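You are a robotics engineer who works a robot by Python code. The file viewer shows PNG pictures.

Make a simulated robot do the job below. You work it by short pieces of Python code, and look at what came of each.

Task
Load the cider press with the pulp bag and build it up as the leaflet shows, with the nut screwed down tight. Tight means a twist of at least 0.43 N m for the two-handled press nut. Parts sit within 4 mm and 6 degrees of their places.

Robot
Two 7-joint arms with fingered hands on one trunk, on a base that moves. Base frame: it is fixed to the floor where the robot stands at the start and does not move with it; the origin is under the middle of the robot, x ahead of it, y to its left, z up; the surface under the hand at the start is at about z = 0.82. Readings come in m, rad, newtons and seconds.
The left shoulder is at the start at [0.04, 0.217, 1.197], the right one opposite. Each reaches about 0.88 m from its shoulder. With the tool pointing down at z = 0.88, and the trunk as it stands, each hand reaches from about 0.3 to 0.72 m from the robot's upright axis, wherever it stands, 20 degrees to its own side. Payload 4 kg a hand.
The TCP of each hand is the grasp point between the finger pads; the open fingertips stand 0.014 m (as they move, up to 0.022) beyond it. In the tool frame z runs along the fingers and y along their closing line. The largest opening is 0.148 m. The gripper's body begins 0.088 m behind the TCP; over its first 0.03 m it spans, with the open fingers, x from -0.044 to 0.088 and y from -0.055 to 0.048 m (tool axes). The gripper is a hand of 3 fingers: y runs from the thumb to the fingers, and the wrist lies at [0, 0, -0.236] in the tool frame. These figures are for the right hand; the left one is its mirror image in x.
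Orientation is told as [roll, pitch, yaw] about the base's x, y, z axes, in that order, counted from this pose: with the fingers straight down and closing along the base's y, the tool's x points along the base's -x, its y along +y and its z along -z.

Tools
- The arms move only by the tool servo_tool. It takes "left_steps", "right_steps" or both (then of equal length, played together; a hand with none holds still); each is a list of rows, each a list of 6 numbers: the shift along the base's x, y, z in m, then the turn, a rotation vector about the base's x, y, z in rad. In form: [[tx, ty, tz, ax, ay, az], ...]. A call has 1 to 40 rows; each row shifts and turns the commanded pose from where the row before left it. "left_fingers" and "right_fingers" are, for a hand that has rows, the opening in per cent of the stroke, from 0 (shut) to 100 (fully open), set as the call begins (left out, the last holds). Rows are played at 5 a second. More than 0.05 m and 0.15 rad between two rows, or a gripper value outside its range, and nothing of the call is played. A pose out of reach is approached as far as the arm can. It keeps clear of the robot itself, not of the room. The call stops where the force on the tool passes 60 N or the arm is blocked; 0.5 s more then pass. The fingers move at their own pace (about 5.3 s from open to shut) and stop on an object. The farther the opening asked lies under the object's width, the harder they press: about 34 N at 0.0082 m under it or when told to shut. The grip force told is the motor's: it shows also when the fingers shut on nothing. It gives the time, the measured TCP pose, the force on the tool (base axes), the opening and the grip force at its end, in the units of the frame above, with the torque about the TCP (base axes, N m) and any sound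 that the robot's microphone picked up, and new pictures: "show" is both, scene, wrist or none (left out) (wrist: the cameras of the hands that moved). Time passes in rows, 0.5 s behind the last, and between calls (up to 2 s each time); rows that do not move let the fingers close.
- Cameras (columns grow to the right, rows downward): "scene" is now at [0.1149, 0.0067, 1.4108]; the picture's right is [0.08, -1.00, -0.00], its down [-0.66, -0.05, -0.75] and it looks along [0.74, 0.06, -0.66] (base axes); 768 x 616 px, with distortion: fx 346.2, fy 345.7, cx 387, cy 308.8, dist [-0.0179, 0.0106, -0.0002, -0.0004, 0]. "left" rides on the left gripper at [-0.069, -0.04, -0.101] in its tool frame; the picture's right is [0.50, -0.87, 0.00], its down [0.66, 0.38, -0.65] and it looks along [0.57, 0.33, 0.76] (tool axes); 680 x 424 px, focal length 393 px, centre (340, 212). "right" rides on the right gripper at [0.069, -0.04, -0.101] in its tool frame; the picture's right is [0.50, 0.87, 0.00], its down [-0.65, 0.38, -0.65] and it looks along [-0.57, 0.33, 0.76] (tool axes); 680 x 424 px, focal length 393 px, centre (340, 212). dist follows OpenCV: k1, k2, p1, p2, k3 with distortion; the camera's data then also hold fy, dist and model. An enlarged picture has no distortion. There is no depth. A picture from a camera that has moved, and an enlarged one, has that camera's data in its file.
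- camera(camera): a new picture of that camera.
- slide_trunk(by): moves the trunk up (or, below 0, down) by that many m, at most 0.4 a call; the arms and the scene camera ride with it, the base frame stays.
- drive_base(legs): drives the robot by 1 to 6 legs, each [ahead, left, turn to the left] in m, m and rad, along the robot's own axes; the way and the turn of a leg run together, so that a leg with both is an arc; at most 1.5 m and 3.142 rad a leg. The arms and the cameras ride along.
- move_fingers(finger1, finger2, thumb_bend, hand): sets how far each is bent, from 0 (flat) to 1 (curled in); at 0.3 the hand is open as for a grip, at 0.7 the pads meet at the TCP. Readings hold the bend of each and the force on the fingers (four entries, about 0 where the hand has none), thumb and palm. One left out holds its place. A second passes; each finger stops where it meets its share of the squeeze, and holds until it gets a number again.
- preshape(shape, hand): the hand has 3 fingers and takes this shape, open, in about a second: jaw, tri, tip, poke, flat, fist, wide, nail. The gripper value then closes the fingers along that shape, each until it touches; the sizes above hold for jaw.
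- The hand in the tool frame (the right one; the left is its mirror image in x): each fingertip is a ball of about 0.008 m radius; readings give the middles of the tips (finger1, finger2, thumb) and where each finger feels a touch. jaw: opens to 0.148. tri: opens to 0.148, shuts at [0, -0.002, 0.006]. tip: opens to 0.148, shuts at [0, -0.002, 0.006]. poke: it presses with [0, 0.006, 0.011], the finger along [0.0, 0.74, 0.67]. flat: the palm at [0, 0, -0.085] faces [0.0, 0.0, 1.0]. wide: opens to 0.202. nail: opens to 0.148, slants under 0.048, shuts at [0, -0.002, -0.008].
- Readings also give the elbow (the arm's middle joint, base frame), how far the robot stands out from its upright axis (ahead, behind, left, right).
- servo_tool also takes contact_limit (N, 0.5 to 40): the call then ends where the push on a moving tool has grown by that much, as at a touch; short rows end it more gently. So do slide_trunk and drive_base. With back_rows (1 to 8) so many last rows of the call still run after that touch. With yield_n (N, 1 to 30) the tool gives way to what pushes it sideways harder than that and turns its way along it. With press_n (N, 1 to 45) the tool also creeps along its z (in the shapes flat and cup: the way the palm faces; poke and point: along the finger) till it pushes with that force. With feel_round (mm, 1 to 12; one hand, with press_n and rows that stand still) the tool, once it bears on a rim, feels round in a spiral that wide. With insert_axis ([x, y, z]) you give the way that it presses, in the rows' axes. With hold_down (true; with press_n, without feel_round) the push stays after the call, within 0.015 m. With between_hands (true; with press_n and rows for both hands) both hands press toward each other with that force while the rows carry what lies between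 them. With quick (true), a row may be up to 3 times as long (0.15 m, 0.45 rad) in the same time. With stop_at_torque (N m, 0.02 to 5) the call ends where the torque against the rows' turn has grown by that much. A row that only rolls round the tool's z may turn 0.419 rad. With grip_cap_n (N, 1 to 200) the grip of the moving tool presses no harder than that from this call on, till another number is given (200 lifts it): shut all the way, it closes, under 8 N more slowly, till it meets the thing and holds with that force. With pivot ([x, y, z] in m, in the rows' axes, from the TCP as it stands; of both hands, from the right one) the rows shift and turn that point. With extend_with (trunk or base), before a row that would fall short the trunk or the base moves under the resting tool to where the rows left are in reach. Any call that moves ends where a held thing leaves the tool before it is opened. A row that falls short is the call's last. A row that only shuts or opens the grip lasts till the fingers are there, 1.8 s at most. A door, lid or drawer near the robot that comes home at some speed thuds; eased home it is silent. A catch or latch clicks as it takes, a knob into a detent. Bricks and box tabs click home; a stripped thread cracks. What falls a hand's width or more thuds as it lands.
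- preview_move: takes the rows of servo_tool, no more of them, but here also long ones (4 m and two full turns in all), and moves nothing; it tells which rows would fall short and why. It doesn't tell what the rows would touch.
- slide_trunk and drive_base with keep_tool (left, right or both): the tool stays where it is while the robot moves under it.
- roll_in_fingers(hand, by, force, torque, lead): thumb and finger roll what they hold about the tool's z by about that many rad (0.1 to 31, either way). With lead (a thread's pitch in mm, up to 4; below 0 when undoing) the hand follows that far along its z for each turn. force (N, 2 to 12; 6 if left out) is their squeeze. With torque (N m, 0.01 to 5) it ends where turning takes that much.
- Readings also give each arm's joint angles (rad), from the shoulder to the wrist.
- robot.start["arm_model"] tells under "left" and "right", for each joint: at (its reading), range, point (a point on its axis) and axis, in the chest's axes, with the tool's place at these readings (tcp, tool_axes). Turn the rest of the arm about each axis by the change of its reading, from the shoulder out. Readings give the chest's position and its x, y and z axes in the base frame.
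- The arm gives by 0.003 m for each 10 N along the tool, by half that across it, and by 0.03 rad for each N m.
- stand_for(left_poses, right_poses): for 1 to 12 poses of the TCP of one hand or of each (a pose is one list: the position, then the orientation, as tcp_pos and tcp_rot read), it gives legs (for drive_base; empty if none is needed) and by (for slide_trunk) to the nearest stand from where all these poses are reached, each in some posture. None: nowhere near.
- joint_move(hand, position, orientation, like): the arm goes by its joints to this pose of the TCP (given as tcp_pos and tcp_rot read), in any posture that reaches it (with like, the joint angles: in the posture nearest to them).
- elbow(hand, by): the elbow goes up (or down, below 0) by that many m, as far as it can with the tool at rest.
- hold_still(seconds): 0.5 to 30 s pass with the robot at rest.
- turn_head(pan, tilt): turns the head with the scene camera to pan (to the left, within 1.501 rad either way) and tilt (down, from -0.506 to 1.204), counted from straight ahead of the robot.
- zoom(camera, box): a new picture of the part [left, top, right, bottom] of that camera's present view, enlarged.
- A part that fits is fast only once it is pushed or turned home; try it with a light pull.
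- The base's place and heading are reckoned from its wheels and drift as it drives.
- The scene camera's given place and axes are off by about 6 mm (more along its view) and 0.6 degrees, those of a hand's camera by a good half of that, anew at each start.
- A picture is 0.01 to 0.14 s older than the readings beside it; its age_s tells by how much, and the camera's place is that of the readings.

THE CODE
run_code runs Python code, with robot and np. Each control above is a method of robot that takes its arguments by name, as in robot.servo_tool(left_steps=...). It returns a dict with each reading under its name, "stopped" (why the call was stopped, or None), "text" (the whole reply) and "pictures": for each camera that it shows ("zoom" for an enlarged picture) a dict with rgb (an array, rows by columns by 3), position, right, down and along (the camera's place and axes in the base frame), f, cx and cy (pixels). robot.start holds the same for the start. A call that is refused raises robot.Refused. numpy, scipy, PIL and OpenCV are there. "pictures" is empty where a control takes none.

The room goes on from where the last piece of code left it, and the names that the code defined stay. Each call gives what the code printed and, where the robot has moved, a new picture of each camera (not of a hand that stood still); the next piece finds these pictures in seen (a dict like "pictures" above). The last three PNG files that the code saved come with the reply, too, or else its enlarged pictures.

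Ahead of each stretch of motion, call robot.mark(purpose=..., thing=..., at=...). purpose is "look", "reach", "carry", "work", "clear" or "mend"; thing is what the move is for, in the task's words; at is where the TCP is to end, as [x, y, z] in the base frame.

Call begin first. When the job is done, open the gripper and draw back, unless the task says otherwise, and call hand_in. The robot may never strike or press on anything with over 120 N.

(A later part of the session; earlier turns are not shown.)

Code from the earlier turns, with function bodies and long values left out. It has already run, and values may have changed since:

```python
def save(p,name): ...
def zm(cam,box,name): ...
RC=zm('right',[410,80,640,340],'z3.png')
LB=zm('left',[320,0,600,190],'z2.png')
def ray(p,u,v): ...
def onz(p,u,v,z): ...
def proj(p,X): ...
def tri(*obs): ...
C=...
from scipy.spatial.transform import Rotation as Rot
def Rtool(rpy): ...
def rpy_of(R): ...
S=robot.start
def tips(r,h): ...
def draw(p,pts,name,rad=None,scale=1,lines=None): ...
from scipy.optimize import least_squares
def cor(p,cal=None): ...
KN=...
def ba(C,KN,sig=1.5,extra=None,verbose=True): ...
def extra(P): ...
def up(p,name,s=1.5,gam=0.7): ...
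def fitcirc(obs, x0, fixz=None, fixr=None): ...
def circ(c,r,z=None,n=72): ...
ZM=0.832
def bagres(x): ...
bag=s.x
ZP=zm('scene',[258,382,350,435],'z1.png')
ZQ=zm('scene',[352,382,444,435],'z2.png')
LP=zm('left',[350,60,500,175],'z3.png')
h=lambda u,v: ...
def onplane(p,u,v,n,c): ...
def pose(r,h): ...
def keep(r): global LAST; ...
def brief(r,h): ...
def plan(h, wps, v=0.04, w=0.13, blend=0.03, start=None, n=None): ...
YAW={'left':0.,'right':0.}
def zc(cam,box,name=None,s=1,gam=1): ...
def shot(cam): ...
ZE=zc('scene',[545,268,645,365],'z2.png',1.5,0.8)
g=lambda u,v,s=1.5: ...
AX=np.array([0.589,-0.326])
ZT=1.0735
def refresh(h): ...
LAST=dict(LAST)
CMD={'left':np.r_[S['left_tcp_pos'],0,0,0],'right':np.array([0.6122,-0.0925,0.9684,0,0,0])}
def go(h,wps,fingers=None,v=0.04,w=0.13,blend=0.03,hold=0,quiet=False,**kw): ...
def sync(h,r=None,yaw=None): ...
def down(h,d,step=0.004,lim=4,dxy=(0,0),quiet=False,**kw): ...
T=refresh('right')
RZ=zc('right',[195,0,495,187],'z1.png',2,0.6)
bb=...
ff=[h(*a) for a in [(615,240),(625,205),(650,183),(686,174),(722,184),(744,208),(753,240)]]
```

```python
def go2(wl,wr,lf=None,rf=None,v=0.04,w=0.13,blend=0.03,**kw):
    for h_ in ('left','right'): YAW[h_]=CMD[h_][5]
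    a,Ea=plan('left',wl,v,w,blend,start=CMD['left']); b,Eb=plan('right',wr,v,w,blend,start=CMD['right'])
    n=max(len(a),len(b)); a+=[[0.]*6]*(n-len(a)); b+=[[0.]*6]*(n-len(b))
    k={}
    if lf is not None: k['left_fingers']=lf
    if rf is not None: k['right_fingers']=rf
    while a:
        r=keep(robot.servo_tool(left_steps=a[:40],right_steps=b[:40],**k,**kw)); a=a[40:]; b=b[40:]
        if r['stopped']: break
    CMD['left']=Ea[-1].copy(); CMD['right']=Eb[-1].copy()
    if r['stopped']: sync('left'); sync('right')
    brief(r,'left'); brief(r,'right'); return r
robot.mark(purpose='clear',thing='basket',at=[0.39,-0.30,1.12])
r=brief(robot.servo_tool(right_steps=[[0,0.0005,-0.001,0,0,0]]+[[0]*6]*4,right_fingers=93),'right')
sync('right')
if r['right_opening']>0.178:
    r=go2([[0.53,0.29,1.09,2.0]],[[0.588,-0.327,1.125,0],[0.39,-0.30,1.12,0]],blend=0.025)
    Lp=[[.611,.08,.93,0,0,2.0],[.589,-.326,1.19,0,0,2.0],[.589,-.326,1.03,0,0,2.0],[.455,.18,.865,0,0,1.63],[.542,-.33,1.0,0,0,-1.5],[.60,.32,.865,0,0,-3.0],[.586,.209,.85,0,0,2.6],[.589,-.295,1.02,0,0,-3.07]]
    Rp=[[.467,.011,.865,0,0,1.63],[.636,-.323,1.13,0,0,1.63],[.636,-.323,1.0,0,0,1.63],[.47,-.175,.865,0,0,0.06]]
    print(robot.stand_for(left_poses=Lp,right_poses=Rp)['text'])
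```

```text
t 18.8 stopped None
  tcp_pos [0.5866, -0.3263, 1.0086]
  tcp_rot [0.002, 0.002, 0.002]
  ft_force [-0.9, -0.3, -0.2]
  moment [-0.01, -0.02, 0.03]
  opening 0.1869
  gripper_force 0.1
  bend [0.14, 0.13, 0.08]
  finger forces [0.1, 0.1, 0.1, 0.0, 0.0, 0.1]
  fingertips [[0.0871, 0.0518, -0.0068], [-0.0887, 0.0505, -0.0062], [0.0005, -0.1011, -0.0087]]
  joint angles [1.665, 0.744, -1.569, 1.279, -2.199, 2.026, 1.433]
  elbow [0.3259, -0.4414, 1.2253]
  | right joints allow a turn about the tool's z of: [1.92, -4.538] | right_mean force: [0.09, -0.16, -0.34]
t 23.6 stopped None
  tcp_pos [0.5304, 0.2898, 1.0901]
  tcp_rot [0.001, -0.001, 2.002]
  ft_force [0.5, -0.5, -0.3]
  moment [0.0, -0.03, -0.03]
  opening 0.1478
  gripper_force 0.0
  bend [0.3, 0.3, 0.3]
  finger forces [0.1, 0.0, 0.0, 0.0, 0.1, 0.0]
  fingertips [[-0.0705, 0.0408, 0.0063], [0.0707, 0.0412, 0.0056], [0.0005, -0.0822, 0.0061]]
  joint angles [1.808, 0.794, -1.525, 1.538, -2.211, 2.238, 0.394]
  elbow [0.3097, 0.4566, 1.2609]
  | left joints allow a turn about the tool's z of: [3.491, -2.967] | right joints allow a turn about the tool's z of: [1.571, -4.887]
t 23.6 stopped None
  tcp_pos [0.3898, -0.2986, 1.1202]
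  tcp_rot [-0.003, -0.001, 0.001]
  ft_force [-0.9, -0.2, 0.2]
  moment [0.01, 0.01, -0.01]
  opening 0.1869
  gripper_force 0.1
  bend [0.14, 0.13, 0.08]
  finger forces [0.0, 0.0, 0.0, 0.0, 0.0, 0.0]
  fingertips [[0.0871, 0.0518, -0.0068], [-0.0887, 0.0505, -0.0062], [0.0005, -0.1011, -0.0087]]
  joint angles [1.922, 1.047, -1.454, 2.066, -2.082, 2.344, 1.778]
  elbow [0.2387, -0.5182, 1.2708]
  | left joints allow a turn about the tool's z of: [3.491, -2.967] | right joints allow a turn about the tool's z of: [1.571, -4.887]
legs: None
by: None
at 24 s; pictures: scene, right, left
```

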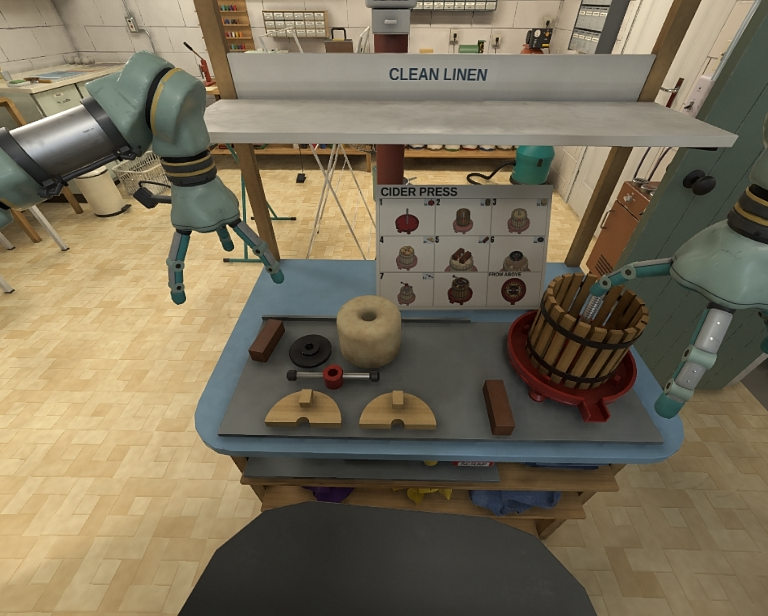

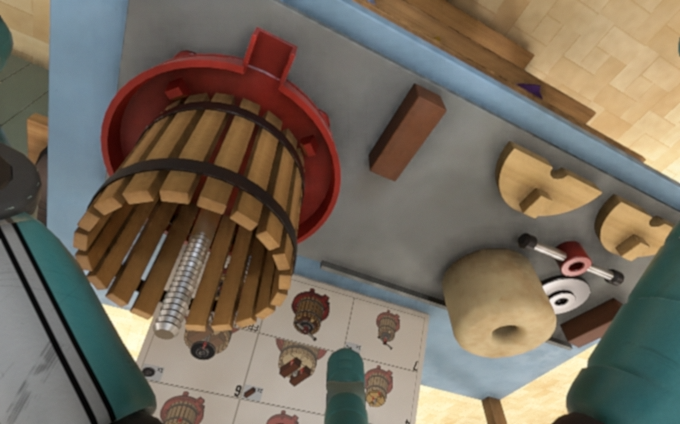

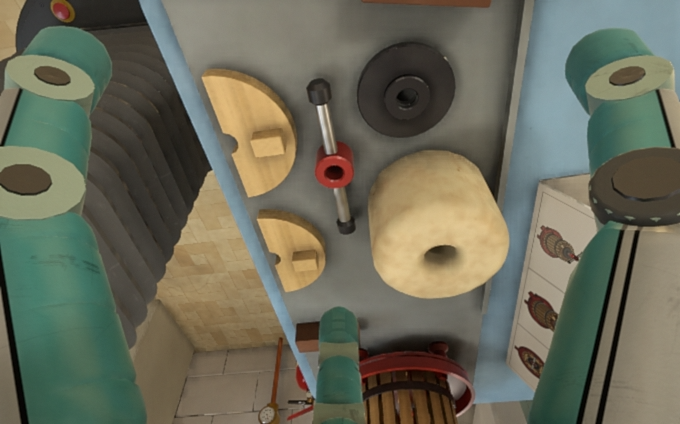

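```python
SA=shot('scene'); LA2=shot('left'); RA2=shot('right')
AM=S['arm_model']
def fk(h,q,full=False):
    m=AM[h]; R=np.eye(3); t=np.zeros(3); pts=[]
    for a,p,q0,qi in zip(m['axis'],m['point'],m['at'],q):
        a=np.array(a); p=np.array(p); pts.append(R@p+t)
        Ri=Rot.from_rotvec(a/np.linalg.norm(a)*(qi-q0)).as_matrix()
        t=R@(p-Ri@p)+t; R=R@Ri
    out=(R@np.array(m['tcp'])+t, R@np.array(m['tool_axes']).T)
    return out+(np.array(pts),) if full else out
def ik(h,pos,rpy,chest,head=0,q0=None,m=0.08):
    Rc=Rot.from_euler('z',head).as_matrix()@np.array(S['chest axes']).T
    pt=Rc.T@(np.array(pos)-chest); Rt=Rc.T@Rtool(rpy)
    lo,hi=np.array(AM[h]['range']).T; lo=lo+m; hi=hi-m; lo[6]=-9; hi[6]=9
    q0=np.clip(np.array(LAST[h+'_joint angles'] if q0 is None else q0),lo+1e-3,hi-1e-3)
    def res(q):
        p,R=fk(h,q); return np.r_[p-pt,0.3*Rot.from_matrix(R@Rt.T).as_rotvec(),0.002*(q-q0)[:6]]
    s=least_squares(res,q0,bounds=(lo,hi)); return s.x,np.linalg.norm(s.fun[:6])
for h_ in ('left','right'):
    p,R=fk(h_,LAST[h_+'_joint angles']); print(np.array(LAST['chest position'])+np.array(LAST['chest axes']).T@p,LAST[h_+'_tcp_pos'])
for ch in ([0.065,-0.21,1.195],[0.085,-0.22,1.195]):
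    print(ch)
    for h_,PP in (('left',Lp),('right',Rp)):
        for q in PP:
            x,e=ik(h_,q[:3],q[3:],np.array(ch)); print(h_,q,np.round(x,2),round(e,4))
print(robot.stand_for(left_poses=Lp[:7])['text'])
print(robot.stand_for(left_poses=Lp[:3])['text'])
print(robot.stand_for(left_poses=Lp[:3],right_poses=Rp)['text'])
print('estop',tri((cor(S['pictures']['left']),446,165),(cor(LA2),62,11)))
print(LAST['stands out'],LAST['robot x, y, heading'])
```

```text
[0.5256 0.2914 1.0926] [0.5304, 0.2898, 1.0901]
[ 0.3851 -0.297   1.1227] [0.3898, -0.2986, 1.1202]
[0.065, -0.21, 1.195]
left [0.611, 0.08, 0.93, 0, 0, 2.0] [ 1.47  0.77 -1.5   1.49 -2.25  1.9   0.53] 0.0
left [0.589, -0.326, 1.19, 0, 0, 2.0] [ 2.   -0.31 -1.52  0.56 -2.17  2.38  0.46] 0.0001
left [0.589, -0.326, 1.03, 0, 0, 2.0] [ 1.67 -0.17 -1.49  0.99 -2.22  2.07  0.89] 0.0
left [0.455, 0.18, 0.865, 0, 0, 1.63] [ 1.36  1.25 -1.64  1.99 -2.22  1.62  0.33] 0.0
left [0.542, -0.33, 1.0, 0, 0, -1.5] [ 1.61 -0.11 -1.49  1.26 -2.24  2.03  3.91] 0.0
left [0.6, 0.32, 0.865, 0, 0, -3.0] [ 1.33  0.97 -1.46  0.97 -2.16  1.71  1.19] 0.0
left [0.586, 0.209, 0.85, 0, 0, 2.6] [ 1.3   0.97 -1.49  1.37 -2.2   1.68  0.93] 0.0
left [0.589, -0.295, 1.02, 0, 0, -3.07] [ 1.65 -0.07 -1.49  1.12 -2.23  2.06  2.15] 0.0
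right [0.467, 0.011, 0.865, 0, 0, 1.63] [ 1.32 -0.32 -1.57  1.21 -2.42  1.86  0.89] 0.0133
right [0.636, -0.323, 1.13, 0, 0, 1.63] [ 1.86  0.32 -1.53  1.16 -2.17  2.25  0.01] 0.0
right [0.636, -0.323, 1.0, 0, 0, 1.63] [ 1.61  0.37 -1.51  1.32 -2.23  2.03  0.21] 0.0
right [0.47, -0.175, 0.865, 0, 0, 0.06] [ 1.35  0.16 -1.61  1.77 -2.39  1.87  2.54] 0.0
[0.085, -0.22, 1.195]
left [0.611, 0.08, 0.93, 0, 0, 2.0] [ 1.47  0.83 -1.51  1.58 -2.25  1.9   0.57] 0.0
left [0.589, -0.326, 1.19, 0, 0, 2.0] [ 1.99 -0.2  -1.48  0.82 -2.14  2.35  0.64] 0.0001
left [0.589, -0.326, 1.03, 0, 0, 2.0] [ 1.67 -0.11 -1.48  1.15 -2.22  2.07  0.99] 0.0
left [0.455, 0.18, 0.865, 0, 0, 1.63] [ 1.38  1.31 -1.67  2.04 -2.22  1.6   0.34] 0.0
left [0.542, -0.33, 1.0, 0, 0, -1.5] [ 1.61 -0.07 -1.49  1.39 -2.23  2.04  3.99] 0.0
left [0.6, 0.32, 0.865, 0, 0, -3.0] [ 1.32  1.04 -1.47  1.06 -2.14  1.69  1.22] 0.0
left [0.586, 0.209, 0.85, 0, 0, 2.6] [ 1.3   1.03 -1.51  1.45 -2.19  1.66  0.96] 0.0
left [0.589, -0.295, 1.02, 0, 0, -3.07] [ 1.64 -0.01 -1.48  1.27 -2.22  2.06  2.23] 0.0
right [0.467, 0.011, 0.865, 0, 0, 1.63] [ 1.3  -0.32 -1.57  1.28 -2.44  1.87  0.95] 0.0195
right [0.636, -0.323, 1.13, 0, 0, 1.63] [ 1.86  0.34 -1.51  1.27 -2.16  2.25  0.1 ] 0.0
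right [0.636, -0.323, 1.0, 0, 0, 1.63] [ 1.61  0.38 -1.51  1.42 -2.22  2.03  0.3 ] 0.0
right [0.47, -0.175, 0.865, 0, 0, 0.06] [ 1.35  0.13 -1.62  1.82 -2.4   1.88  2.61] 0.0
legs: [[0.075, -0.15, 0.0], [0.0, 0.0, -0.524]]
by: 0.1
legs: [[0.075, -0.225, 0.0], [0.0, 0.0, -0.524]]
by: 0.0
legs: None
by: None
estop (array([-0.0718,  0.2003,  0.2655]), array([0.0034, 0.0034]))
[0.616, 0.276, 0.525, 0.587] [-0.0019, 0.0015, -0.001]
at 24 s; pictures: scene
```

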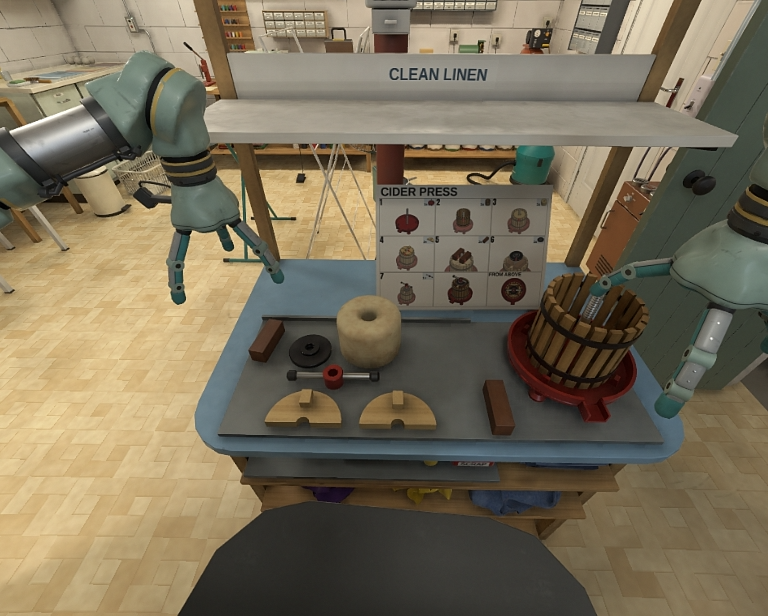

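```python
Lp=[[.611,.08,.93,0,0,2.0],[.589,-.326,1.19,0,0,2.0],[.589,-.326,1.03,0,0,2.0],[.455,.18,.865,0,0,1.63],[.467,.011,.865,0,0,1.63],[.636,-.323,1.13,0,0,1.63],[.542,-.33,1.0,0,0,-1.5],[.60,.32,.865,0,0,-3.0],[.586,.209,.85,0,0,2.6],[.589,-.295,1.02,0,0,-3.07],[.53,.29,1.09,0,0,2.0]]
Rp=[[.47,-.175,.865,0,0,0.06],[.59,-.357,1.12,0,0,0.06],[.59,-.357,1.02,0,0,0.06]]
for h_,PP in (('left',Lp),('right',Rp)):
    for q in PP:
        x,e=ik(h_,q[:3],q[3:],np.array([0.066,-0.19,1.195]),head=-0.22); print(h_,q,np.round(x,2),round(e,4))
for uv in [(210,170),(160,300),(135,340),(185,100)]:
    print([onplane(cor(LA2),*uv,[0,1,0],y) for y in (0.1,0,-0.1)])
# reference enlargements
SH1=zc('scene',[640,40,768,160],'z1.png',1.5)
REF=[zc('scene',b) for b in ([235,295,405,435],[350,270,540,445],[480,265,680,440],[370,180,560,320])]
LZ=zc('left',[180,0,500,200],'z2.png',2); RZ2=zc('right',[340,60,680,272],'z3.png',2)
```

```text
left [0.611, 0.08, 0.93, 0, 0, 2.0] [ 1.47  1.08 -1.53  1.72 -2.21  1.86  0.7 ] 0.0
left [0.589, -0.326, 1.19, 0, 0, 2.0] [ 1.97 -0.   -1.51  0.93 -2.16  2.36  0.76] 0.0
left [0.589, -0.326, 1.03, 0, 0, 2.0] [ 1.66  0.09 -1.49  1.23 -2.22  2.08  1.09] 0.0
left [0.455, 0.18, 0.865, 0, 0, 1.63] [ 1.48  1.55 -1.83  2.17 -2.22  1.53  0.48] 0.0
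left [0.467, 0.011, 0.865, 0, 0, 1.63] [ 1.34  1.1  -1.65  2.28 -2.36  1.71  0.96] 0.0
left [0.636, -0.323, 1.13, 0, 0, 1.63] [ 1.85 -0.03 -1.52  0.79 -2.2   2.25  0.31] 0.0001
left [0.542, -0.33, 1.0, 0, 0, -1.5] [ 1.6   0.11 -1.49  1.44 -2.24  2.04  4.08] 0.0
left [0.6, 0.32, 0.865, 0, 0, -3.0] [ 1.35  1.34 -1.61  1.28 -2.01  1.57  1.4 ] 0.0
left [0.586, 0.209, 0.85, 0, 0, 2.6] [ 1.33  1.3  -1.62  1.61 -2.1   1.54  1.13] 0.0
left [0.589, -0.295, 1.02, 0, 0, -3.07] [ 1.64  0.18 -1.49  1.35 -2.23  2.07  2.33] 0.0
left [0.53, 0.29, 1.09, 0, 0, 2.0] [ 1.95  1.49 -1.55  1.63 -2.55  2.57 -0.24] 0.0
right [0.47, -0.175, 0.865, 0, 0, 0.06] [ 1.36 -0.03 -1.62  1.64 -2.38  1.87  2.37] 0.0
right [0.59, -0.357, 1.12, 0, 0, 0.06] [ 1.84  0.22 -1.5   1.22 -2.16  2.22  1.54] 0.0
right [0.59, -0.357, 1.02, 0, 0, 0.06] [ 1.65  0.26 -1.5   1.34 -2.21  2.06  1.69] 0.0
[array([0.3496, 0.1   , 0.7762]), array([0.2797, 0.    , 0.623 ]), array([ 0.2098, -0.1   ,  0.4698])]
[array([0.3558, 0.1   , 0.9779]), array([0.2882, 0.    , 0.8992]), array([ 0.2206, -0.1   ,  0.8206])]
[array([0.3488, 0.1   , 1.0168]), array([0.2786, 0.    , 0.9525]), array([ 0.2084, -0.1   ,  0.8883])]
[array([0.2489, 0.1   , 0.5529]), array([0.1418, 0.    , 0.3173]), array([ 0.0347, -0.1   ,  0.0817])]
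at 24 s; pictures: z1.png, z2.png, z3.png
```

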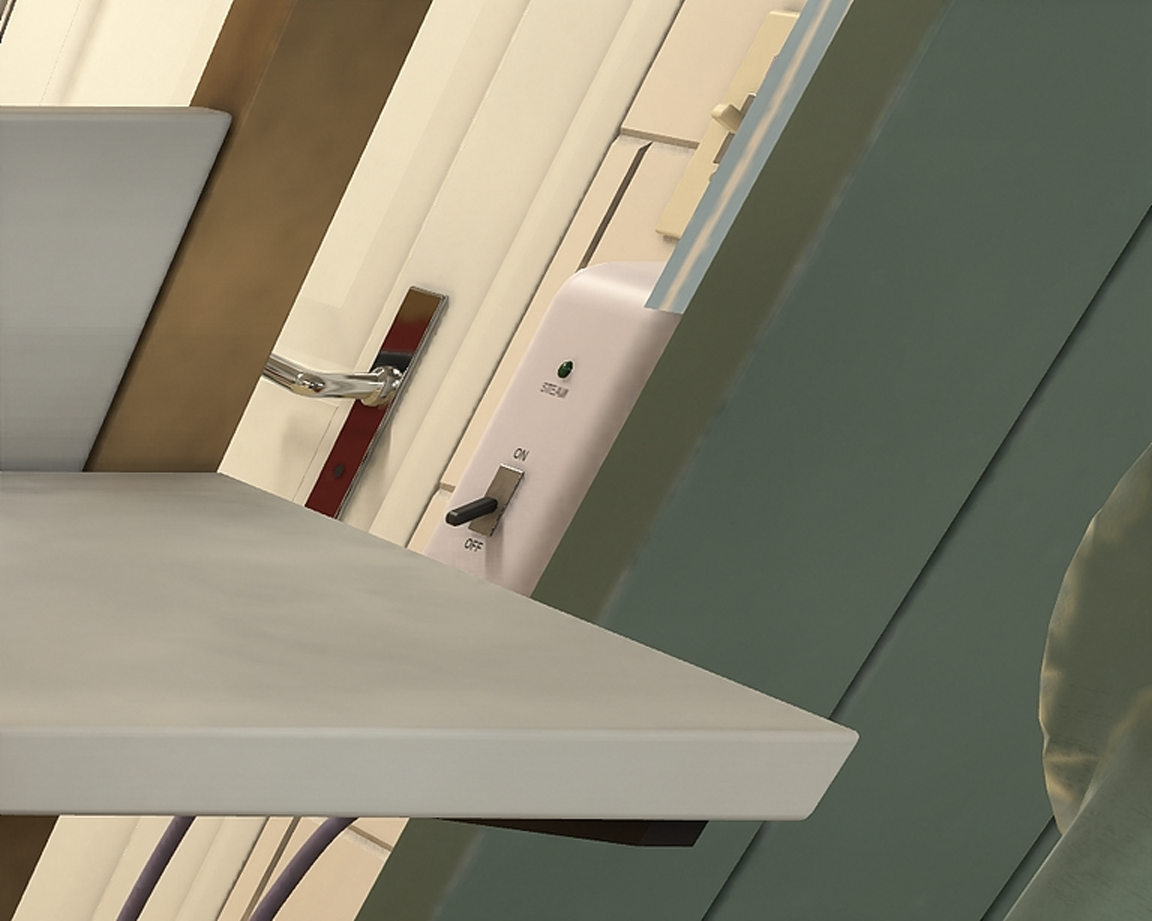

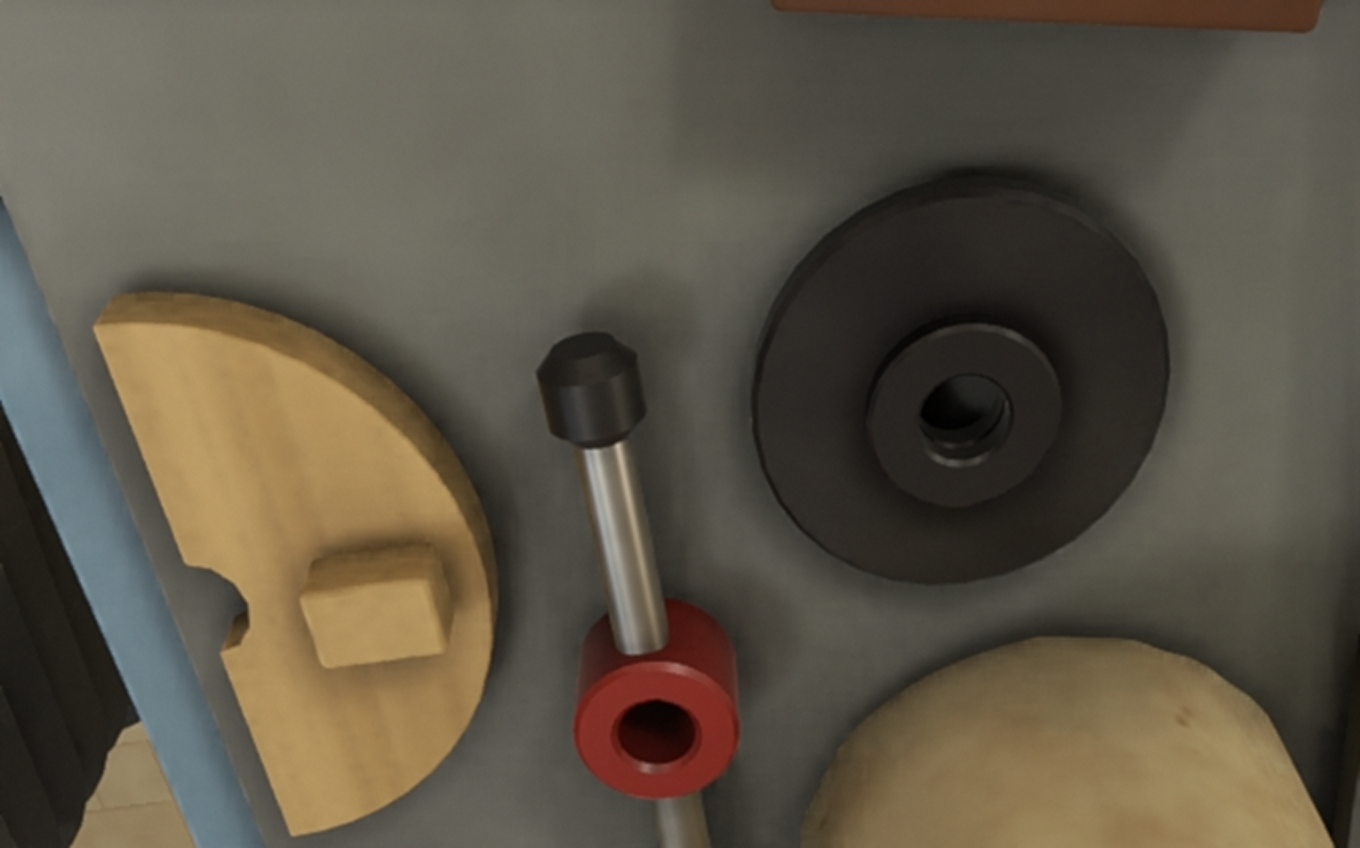

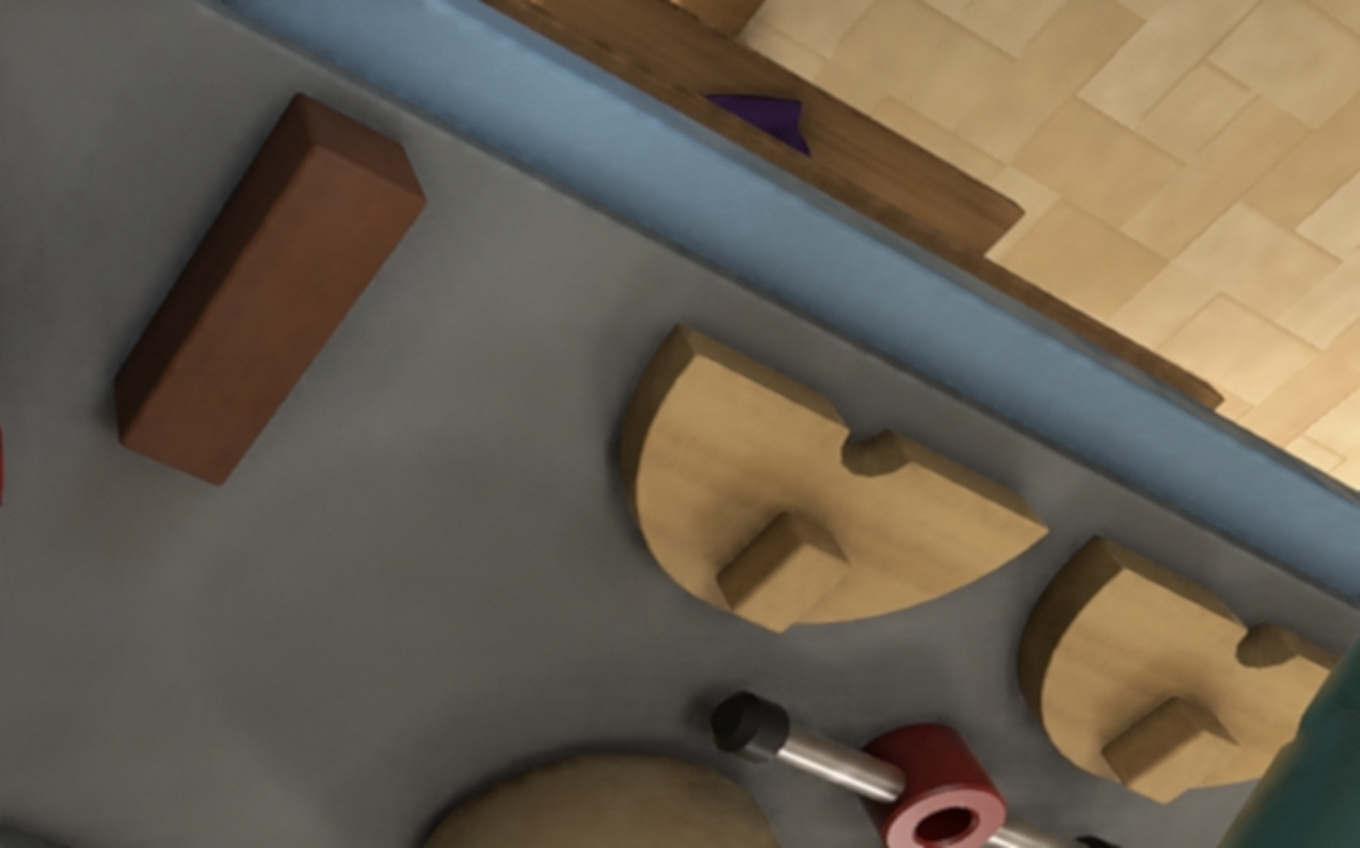

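```python
C['pL L']=[(ZP,54,417),(LP,*h(274,799)),(LZ,*h(94,326))]
C['pL R']=[(ZP,694,430),(LP,*h(1149,329)),(LZ,*h(292,836)),(RZ2,*h(1123,567))]
C['pL nL']=[(ZP,317,423),(LP,*h(608,621)),(LZ,*h(186,564))]
C['pL nR']=[(ZP,428,425),(LP,*h(765,537)),(LZ,*h(220,653))]
C['nut'].append((LZ,*h(657,735))); C['nut'].append((RZ2,*h(946,826)))
C['washer'].append((LZ,*h(965,418)))
C['pR L']=[(ZQ,61,433),(RC,494,132),(LB,478,193),(RZ2,*h(1049,531))]
C['pR R']=[(ZQ,703,446),(RC,321,41),(RZ2,*h(696,355))]
C['bR top FL'].append((RZ2,*h(220,486)));C['bR top FR'].append((RZ2,*h(120,443)));C['bR top NL'].append((RZ2,*h(427,201)));C['bR bot NR'].append((RZ2,*h(299,93)))
def extra(P):
    z=lambda k:P[k][2]
    r=[]
    for g_ in (['bR top FL','bR top FR','bR top NR','bR top NL','bL top NL','bL top NR'],['bR bot NL','bR bot NR','bL bot NR'],['pL L','pL R','pR L','pR R','pL nL','pL nR']):
        zz=np.array([z(k) for k in g_]); r+=list((zz-zz.mean())/0.0007)
    return np.array(r)
P=ba(C,KN,extra=extra)
robot.mark(purpose='reach',thing='pulp bag',at=[0.611,0.080,0.928])
r=brief(robot.drive_base(legs=[[0.0805,-0.182,-0.22]],keep_tool='left'),'left')
print(r['robot x, y, heading'],r['right_tcp_pos'],r['right_tcp_rot'])
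```

```text
scene [ 0.0066  0.0026 -0.0105 -0.015  -0.0039 -0.002 ] sd [0.0024 0.0021 0.0012 0.0035 0.0035 0.002 ]
left [ 0.0007 -0.0002 -0.0025  0.0035  0.0023 -0.0006] sd [0.0013 0.0014 0.0012 0.0037 0.0033 0.0029]
right [-0.0002  0.0002 -0.0011  0.0015 -0.004  -0.0008] sd [0.0012 0.0013 0.0014 0.0034 0.0026 0.0027]
bR top FL [ 0.5183 -0.1554  0.8646] [[-0.3, -0.7], [-0.1, -0.1], [0.2, -0.6]]
bR top FR [ 0.5204 -0.1881  0.8649] [[-1.4, -0.1], [-0.1, -0.4], [-0.8, -0.3]]
bR top NR [ 0.4249 -0.1944  0.8647] [[-0.1, 1.1], [-0.3, 0.4]]
bR top NL [ 0.4226 -0.1615  0.8643] [[1.6, -0.2], [1.0, 0.4], [-0.4, 0.1]]
bR bot NL [ 0.4225 -0.1619  0.8333] [[0.5, -0.1], [0.3, 0.1]]
bR bot NR [ 0.4245 -0.1941  0.8336] [[-0.8, -0.2], [0.1, -0.3], [-0.8, -0.3]]
pL L [0.4053 0.2458 0.8492] [[0.6, 0.5], [-1.4, 0.2], [-0.2, 0.5]]
pL R [0.414  0.1086 0.8488] [[-1.2, 0.1], [1.4, -0.7], [0.2, -0.2], [0.3, 0.4]]
nut [0.513  0.1422 0.8625] [[1.3, -0.8], [-0.1, 0.7], [0.1, 0.2], [-0.7, -1.0], [-0.7, -0.1]]
washer [0.5871 0.2092 0.8488] [[-0.0, 0.4], [0.3, 0.2], [0.4, 0.2]]
bL top NL [0.5529 0.3287 0.8645] [[0.3, -0.0], [-0.2, 0.3]]
bL top NR [0.5487 0.2961 0.8645] [[-2.3, -0.9], [1.4, -1.0]]
bL bot NR [0.549  0.297  0.8333] [[0.9, -0.0], [-0.4, 0.6]]
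pR L [0.4163 0.076  0.8489] [[-0.0, -0.4], [0.9, -0.8], [0.1, 0.3], [-0.7, -0.2]]
pR R [ 0.4247 -0.0607  0.8488] [[0.3, -0.3], [1.0, 1.0], [0.0, -1.0]]
lug far left [ 0.6555 -0.2578  0.8767] [[-0.0, 1.1], [-0.4, 1.2]]
pL nL [0.4087 0.1894 0.8491] [[-0.6, 0.1], [0.4, -0.7], [-0.0, 0.3]]
pL nR [0.4102 0.1653 0.8491] [[0.5, 0.2], [-0.8, 0.3], [0.1, 0.2]]
[[-0.4, 2.6], [2.0, -0.2], [-3.7, 2.6], [4.0, -2.5], [6.3, 0.8], [0.8, -2.9], [-1.4, -0.5], [-0.8, 1.3]]
t 28.6 stopped None
  tcp_pos [0.5261, 0.292, 1.0898]
  tcp_rot [0.003, -0.001, 1.998]
  ft_force [-0.4, 0.1, -0.2]
  moment [0.02, -0.02, -0.02]
  opening 0.1478
  gripper_force 0.1
  bend [0.3, 0.3, 0.3]
  finger forces [0.0, 0.0, 0.0, 0.0, 0.1, 0.1]
  fingertips [[-0.0705, 0.0408, 0.0063], [0.0707, 0.0412, 0.0056], [0.0005, -0.0822, 0.0061]]
  joint angles [2.128, 1.496, -1.738, 1.632, -2.529, 2.553, -0.227]
  elbow [0.2752, 0.3572, 1.2229]
[0.0561, -0.188, -0.219] [0.3713, -0.5652, 1.1216] [-0.002, -0.001, -0.222]
at 29 s; pictures: scene, right, left
```

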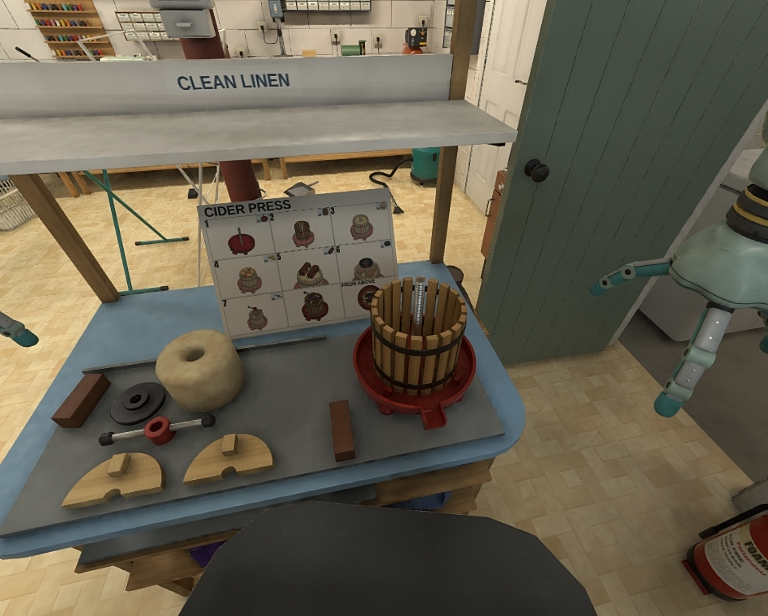

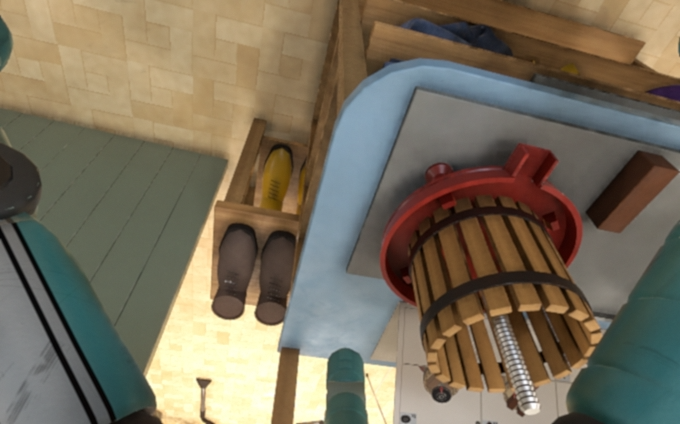

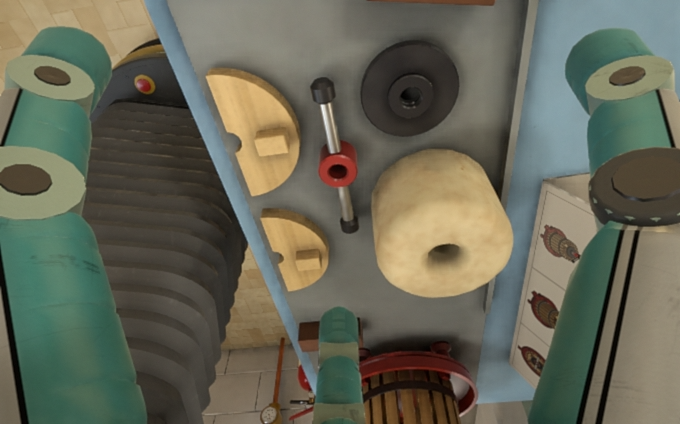

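```python
sync('left'); sync('right')
NA=zc('scene',[40,350,290,520]); NB=zc('scene',[320,262,500,470]); SH2=zc('scene',[420,40,540,160],'z3.png',1.5)
draw(cor(NA),list(P.values()),'z1.png',scale=1.5,lines=[circ(bag,bag[3],bag[2]-.011),circ(bag,bag[3],ZM+.011)])
draw(cor(NB),list(P.values())+[np.r_[AX,ZT]],'z2.png',scale=1.5,lines=[circ(AX,0.0722,1.0175),circ(AX,0.0807,1.0175)])
```

```text
at 29 s; pictures: z3.png, z1.png, z2.png
```

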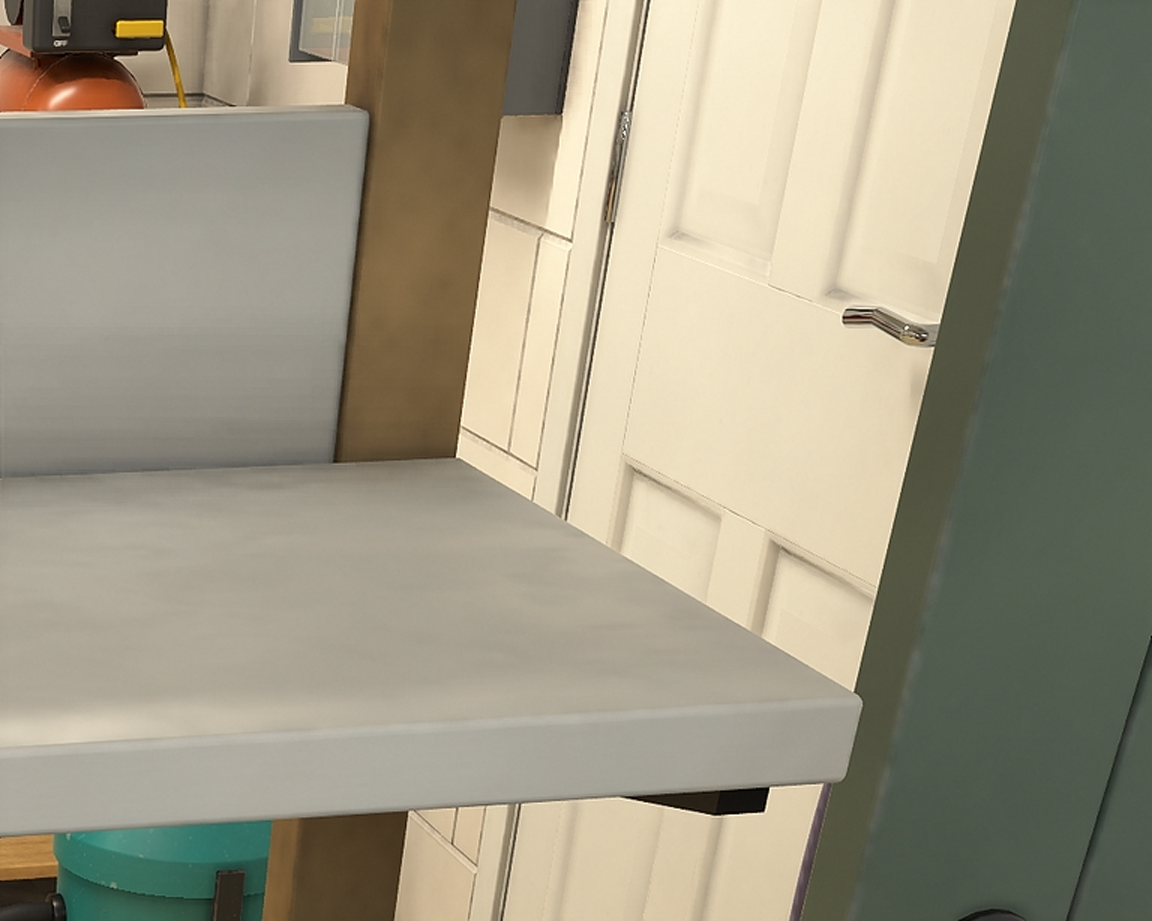

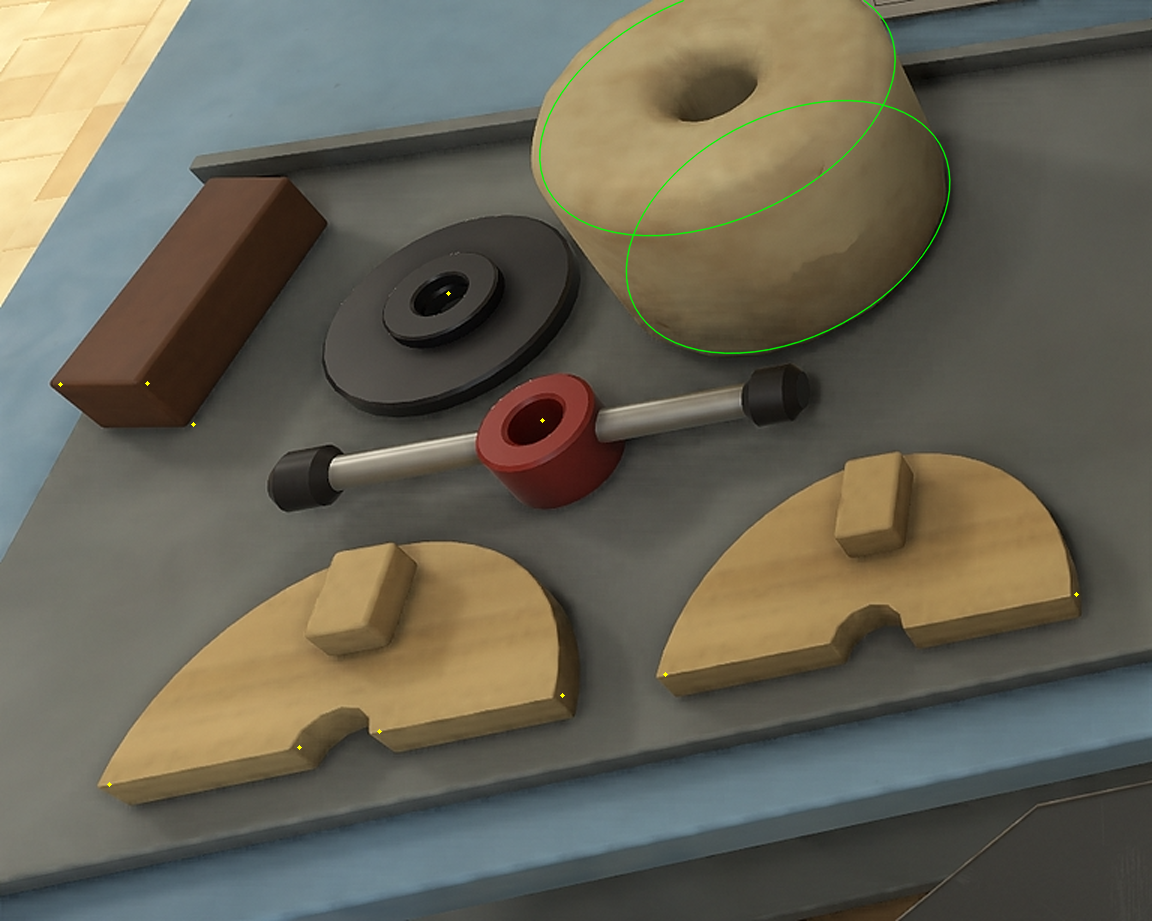

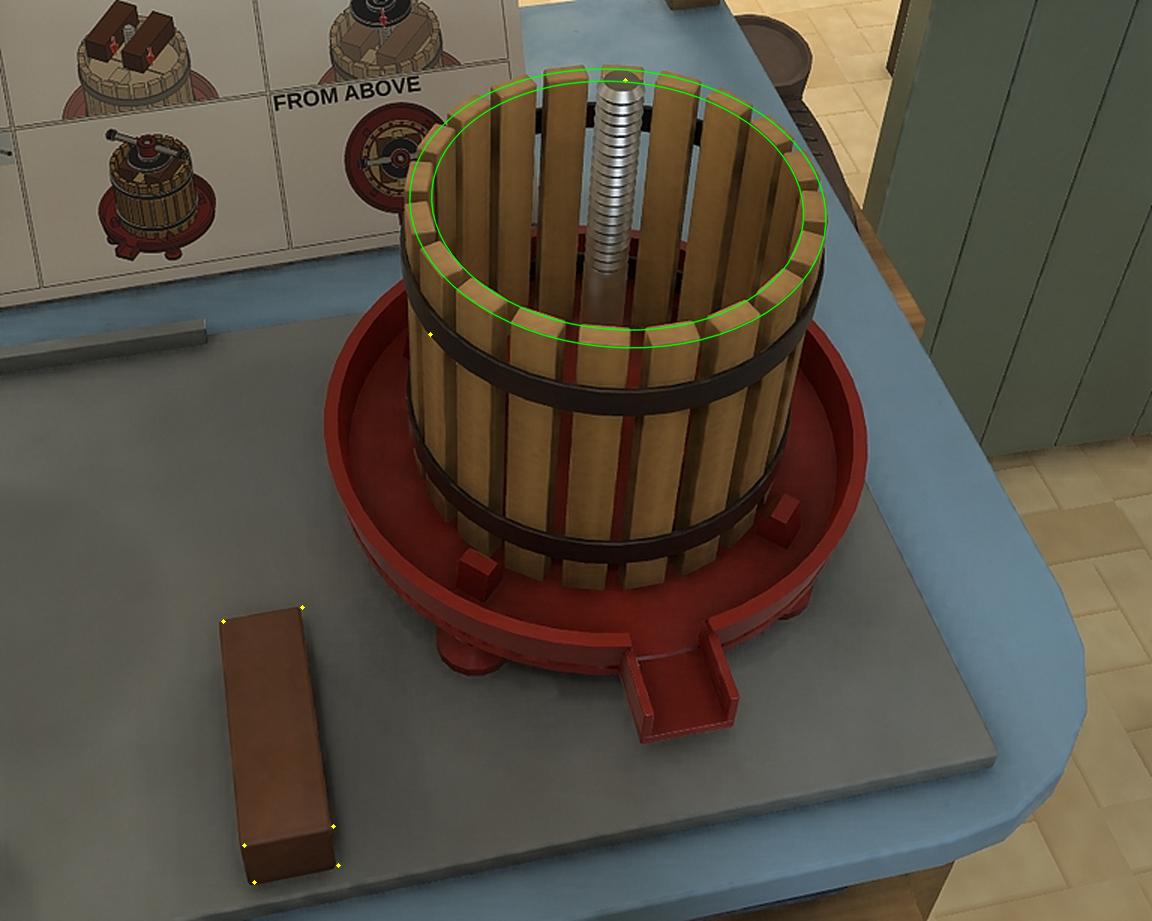

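```python
print('shelf top corner',tri((cor(SH1),*g(858,733)),(cor(SH2),*g(861,697))),'bottom',tri((cor(SH1),*g(806,818)),(cor(SH2),*g(844,781))))
Xs=tri((cor(SH1),*g(858,733)),(cor(SH2),*g(861,697)))[0]; print(onz(cor(SH2),*g(0,749),Xs[2]))
for k,pic,uv in [('pL L',NA,(99,787)),('pL R',NA,(555,696)),('pR L',NA,(657,676)),('pR R',NA,(1071,595)),('nut',NA,(536,420)),('washer',NA,(441,293)),('bL top NL',NA,(51,384)),('bL top NR',NA,(141,385)),('bR top FL',NB,(219,621)),('bR top FR',NB,(300,607)),('bR bot NL',NB,(250,883)),('bR bot NR',NB,(335,867))]:
    X=onz(cor(pic),*g(*uv),P[k][2]); print(k,X,X-P[k])
print('bL far',onz(cor(NA),*g(208,178),.8645),onz(cor(NA),*g(287,177),.8645))
print('spindle top',tri((cor(ZE),*g(718,74)),(cor(NB),*g(622,80))))
L3=shot('left'); draw(cor(L3),list(P.values()),'z1.png',scale=2,lines=[circ(bag,bag[3],bag[2]-.011),circ(bag,bag[3],ZM+.011),circ(bag,0.0155,bag[2]-.011)])
zc('scene',[285,283,345,328],'z2.png',1.3,0.7);
```

```text
shelf top corner (array([ 0.7449, -0.5114,  1.2475]), array([0.0003, 0.0003])) bottom (array([ 0.7452, -0.5122,  1.2303]), array([0.0001, 0.0001]))
[ 0.7359 -0.3188  1.2475]
pL L [0.4047 0.2485 0.8492] [-0.0006  0.0027  0.    ]
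pL R [0.4141 0.1111 0.8488] [0.0001 0.0024 0.    ]
pR L [0.4161 0.0787 0.8489] [-0.0002  0.0026  0.    ]
pR R [ 0.4247 -0.0589  0.8488] [0.     0.0018 0.    ]
nut [0.5132 0.1442 0.8625] [0.0001 0.002  0.    ]
washer [0.5874 0.2119 0.8488] [0.0003 0.0027 0.    ]
bL top NL [0.5533 0.3322 0.8645] [0.0004 0.0035 0.    ]
bL top NR [0.5481 0.2979 0.8645] [-0.0006  0.0018  0.    ]
bR top FL [ 0.5185 -0.1538  0.8646] [0.0002 0.0016 0.    ]
bR top FR [ 0.5203 -0.1873  0.8649] [-0.      0.0008  0.    ]
bR bot NL [ 0.4224 -0.1605  0.8333] [-0.0001  0.0014  0.    ]
bR bot NR [ 0.4239 -0.1931  0.8336] [-0.0006  0.001  -0.    ]
bL far [0.6497 0.3215 0.8645] [0.6456 0.2882 0.8645]
spindle top (array([ 0.5865, -0.3241,  1.0755]), array([0.0002, 0.0002]))
at 29 s; pictures: z1.png, z2.png
```

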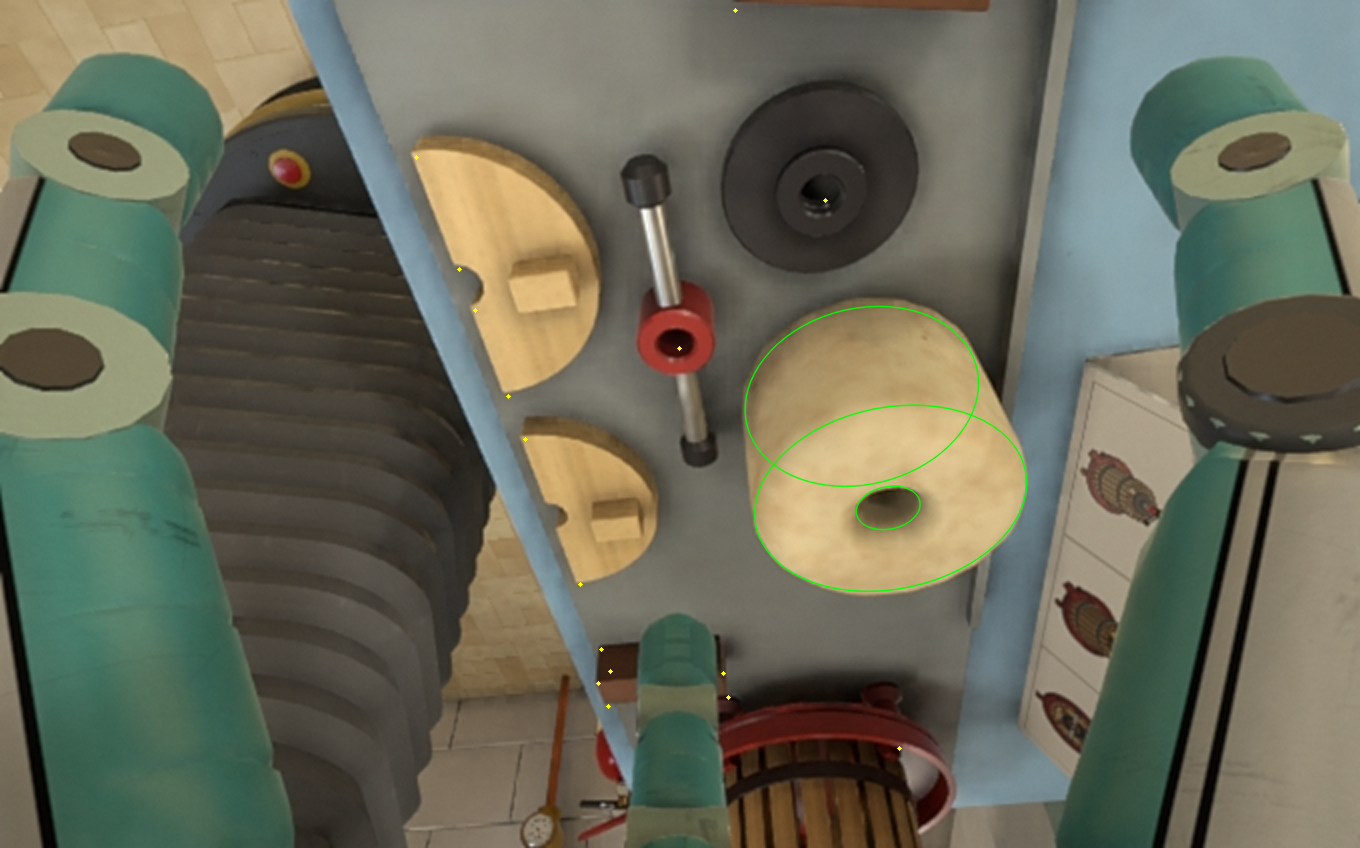

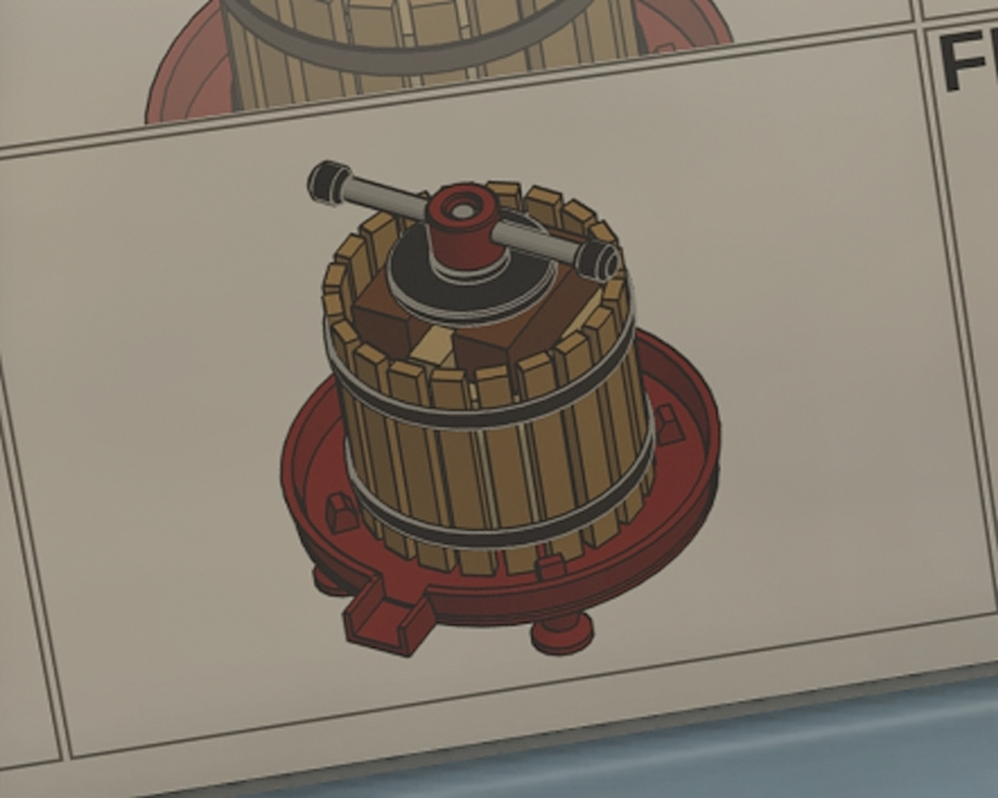

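```python
AX=np.array([0.5885,-0.3243]); ZT=1.074; ZF=0.8695; ZR=1.0178
robot.mark(purpose='reach',thing='pulp bag',at=[0.611,0.0826,0.927])
r=go('left',[[0.611,0.0826,1.02,2.0],[0.611,0.0826,0.927,2.0]],v=0.03,blend=0.022)
if not r['stopped']:
    r=brief(robot.servo_tool(left_steps=[[0]*6]*4,left_fingers=75,grip_cap_n=24),'left')
```

```text
t 32.0 stopped None
  tcp_pos [0.6087, 0.0809, 0.9286]
  tcp_rot [0.003, -0.001, 1.998]
  ft_force [-0.5, -0.7, -0.7]
  moment [-0.03, -0.04, -0.01]
  opening 0.1478
  gripper_force 0.1
  bend [0.3, 0.3, 0.3]
  finger forces [0.0, 0.1, 0.0, 0.0, 0.0, 0.0]
  fingertips [[-0.0705, 0.0408, 0.0063], [0.0707, 0.0412, 0.0056], [0.0005, -0.0822, 0.0061]]
  joint angles [1.496, 1.086, -1.566, 1.723, -2.194, 1.834, 0.712]
  elbow [0.4041, 0.2705, 1.1828]
  | left joints allow a turn about the tool's z of: [3.84, -2.618]
  cmd [0.611  0.0826 0.927  0.     0.     2.    ]
t 33.5 stopped None
  tcp_pos [0.6103, 0.0806, 0.9277]
  tcp_rot [-0.003, -0.002, 1.996]
  ft_force [-1.5, 0.7, 1.8]
  moment [0.02, -0.16, -0.08]
  opening 0.1266
  gripper_force 24.2
  bend [0.37, 0.37, 0.35]
  finger forces [20.7, 19.9, 0.0, 0.0, 18.6, 0.0]
  fingertips [[-0.0613, 0.0337, 0.0079], [0.059, 0.0334, 0.0066], [-0.0001, -0.0712, 0.0071]]
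  joint angles [1.496, 1.087, -1.566, 1.728, -2.196, 1.833, 0.714]
  elbow [0.4016, 0.2736, 1.1834]
  | left joints allow a turn about the tool's z of: [3.84, -2.618] | left_mean force: [-0.65, 0.03, 0.3] | left_touch: [[-0.056, 0.0326, 0.0072], [0.0568, 0.0321, 0.0071], [0.0, -0.0662, 0.0042]]
at 34 s; pictures: scene, left
```

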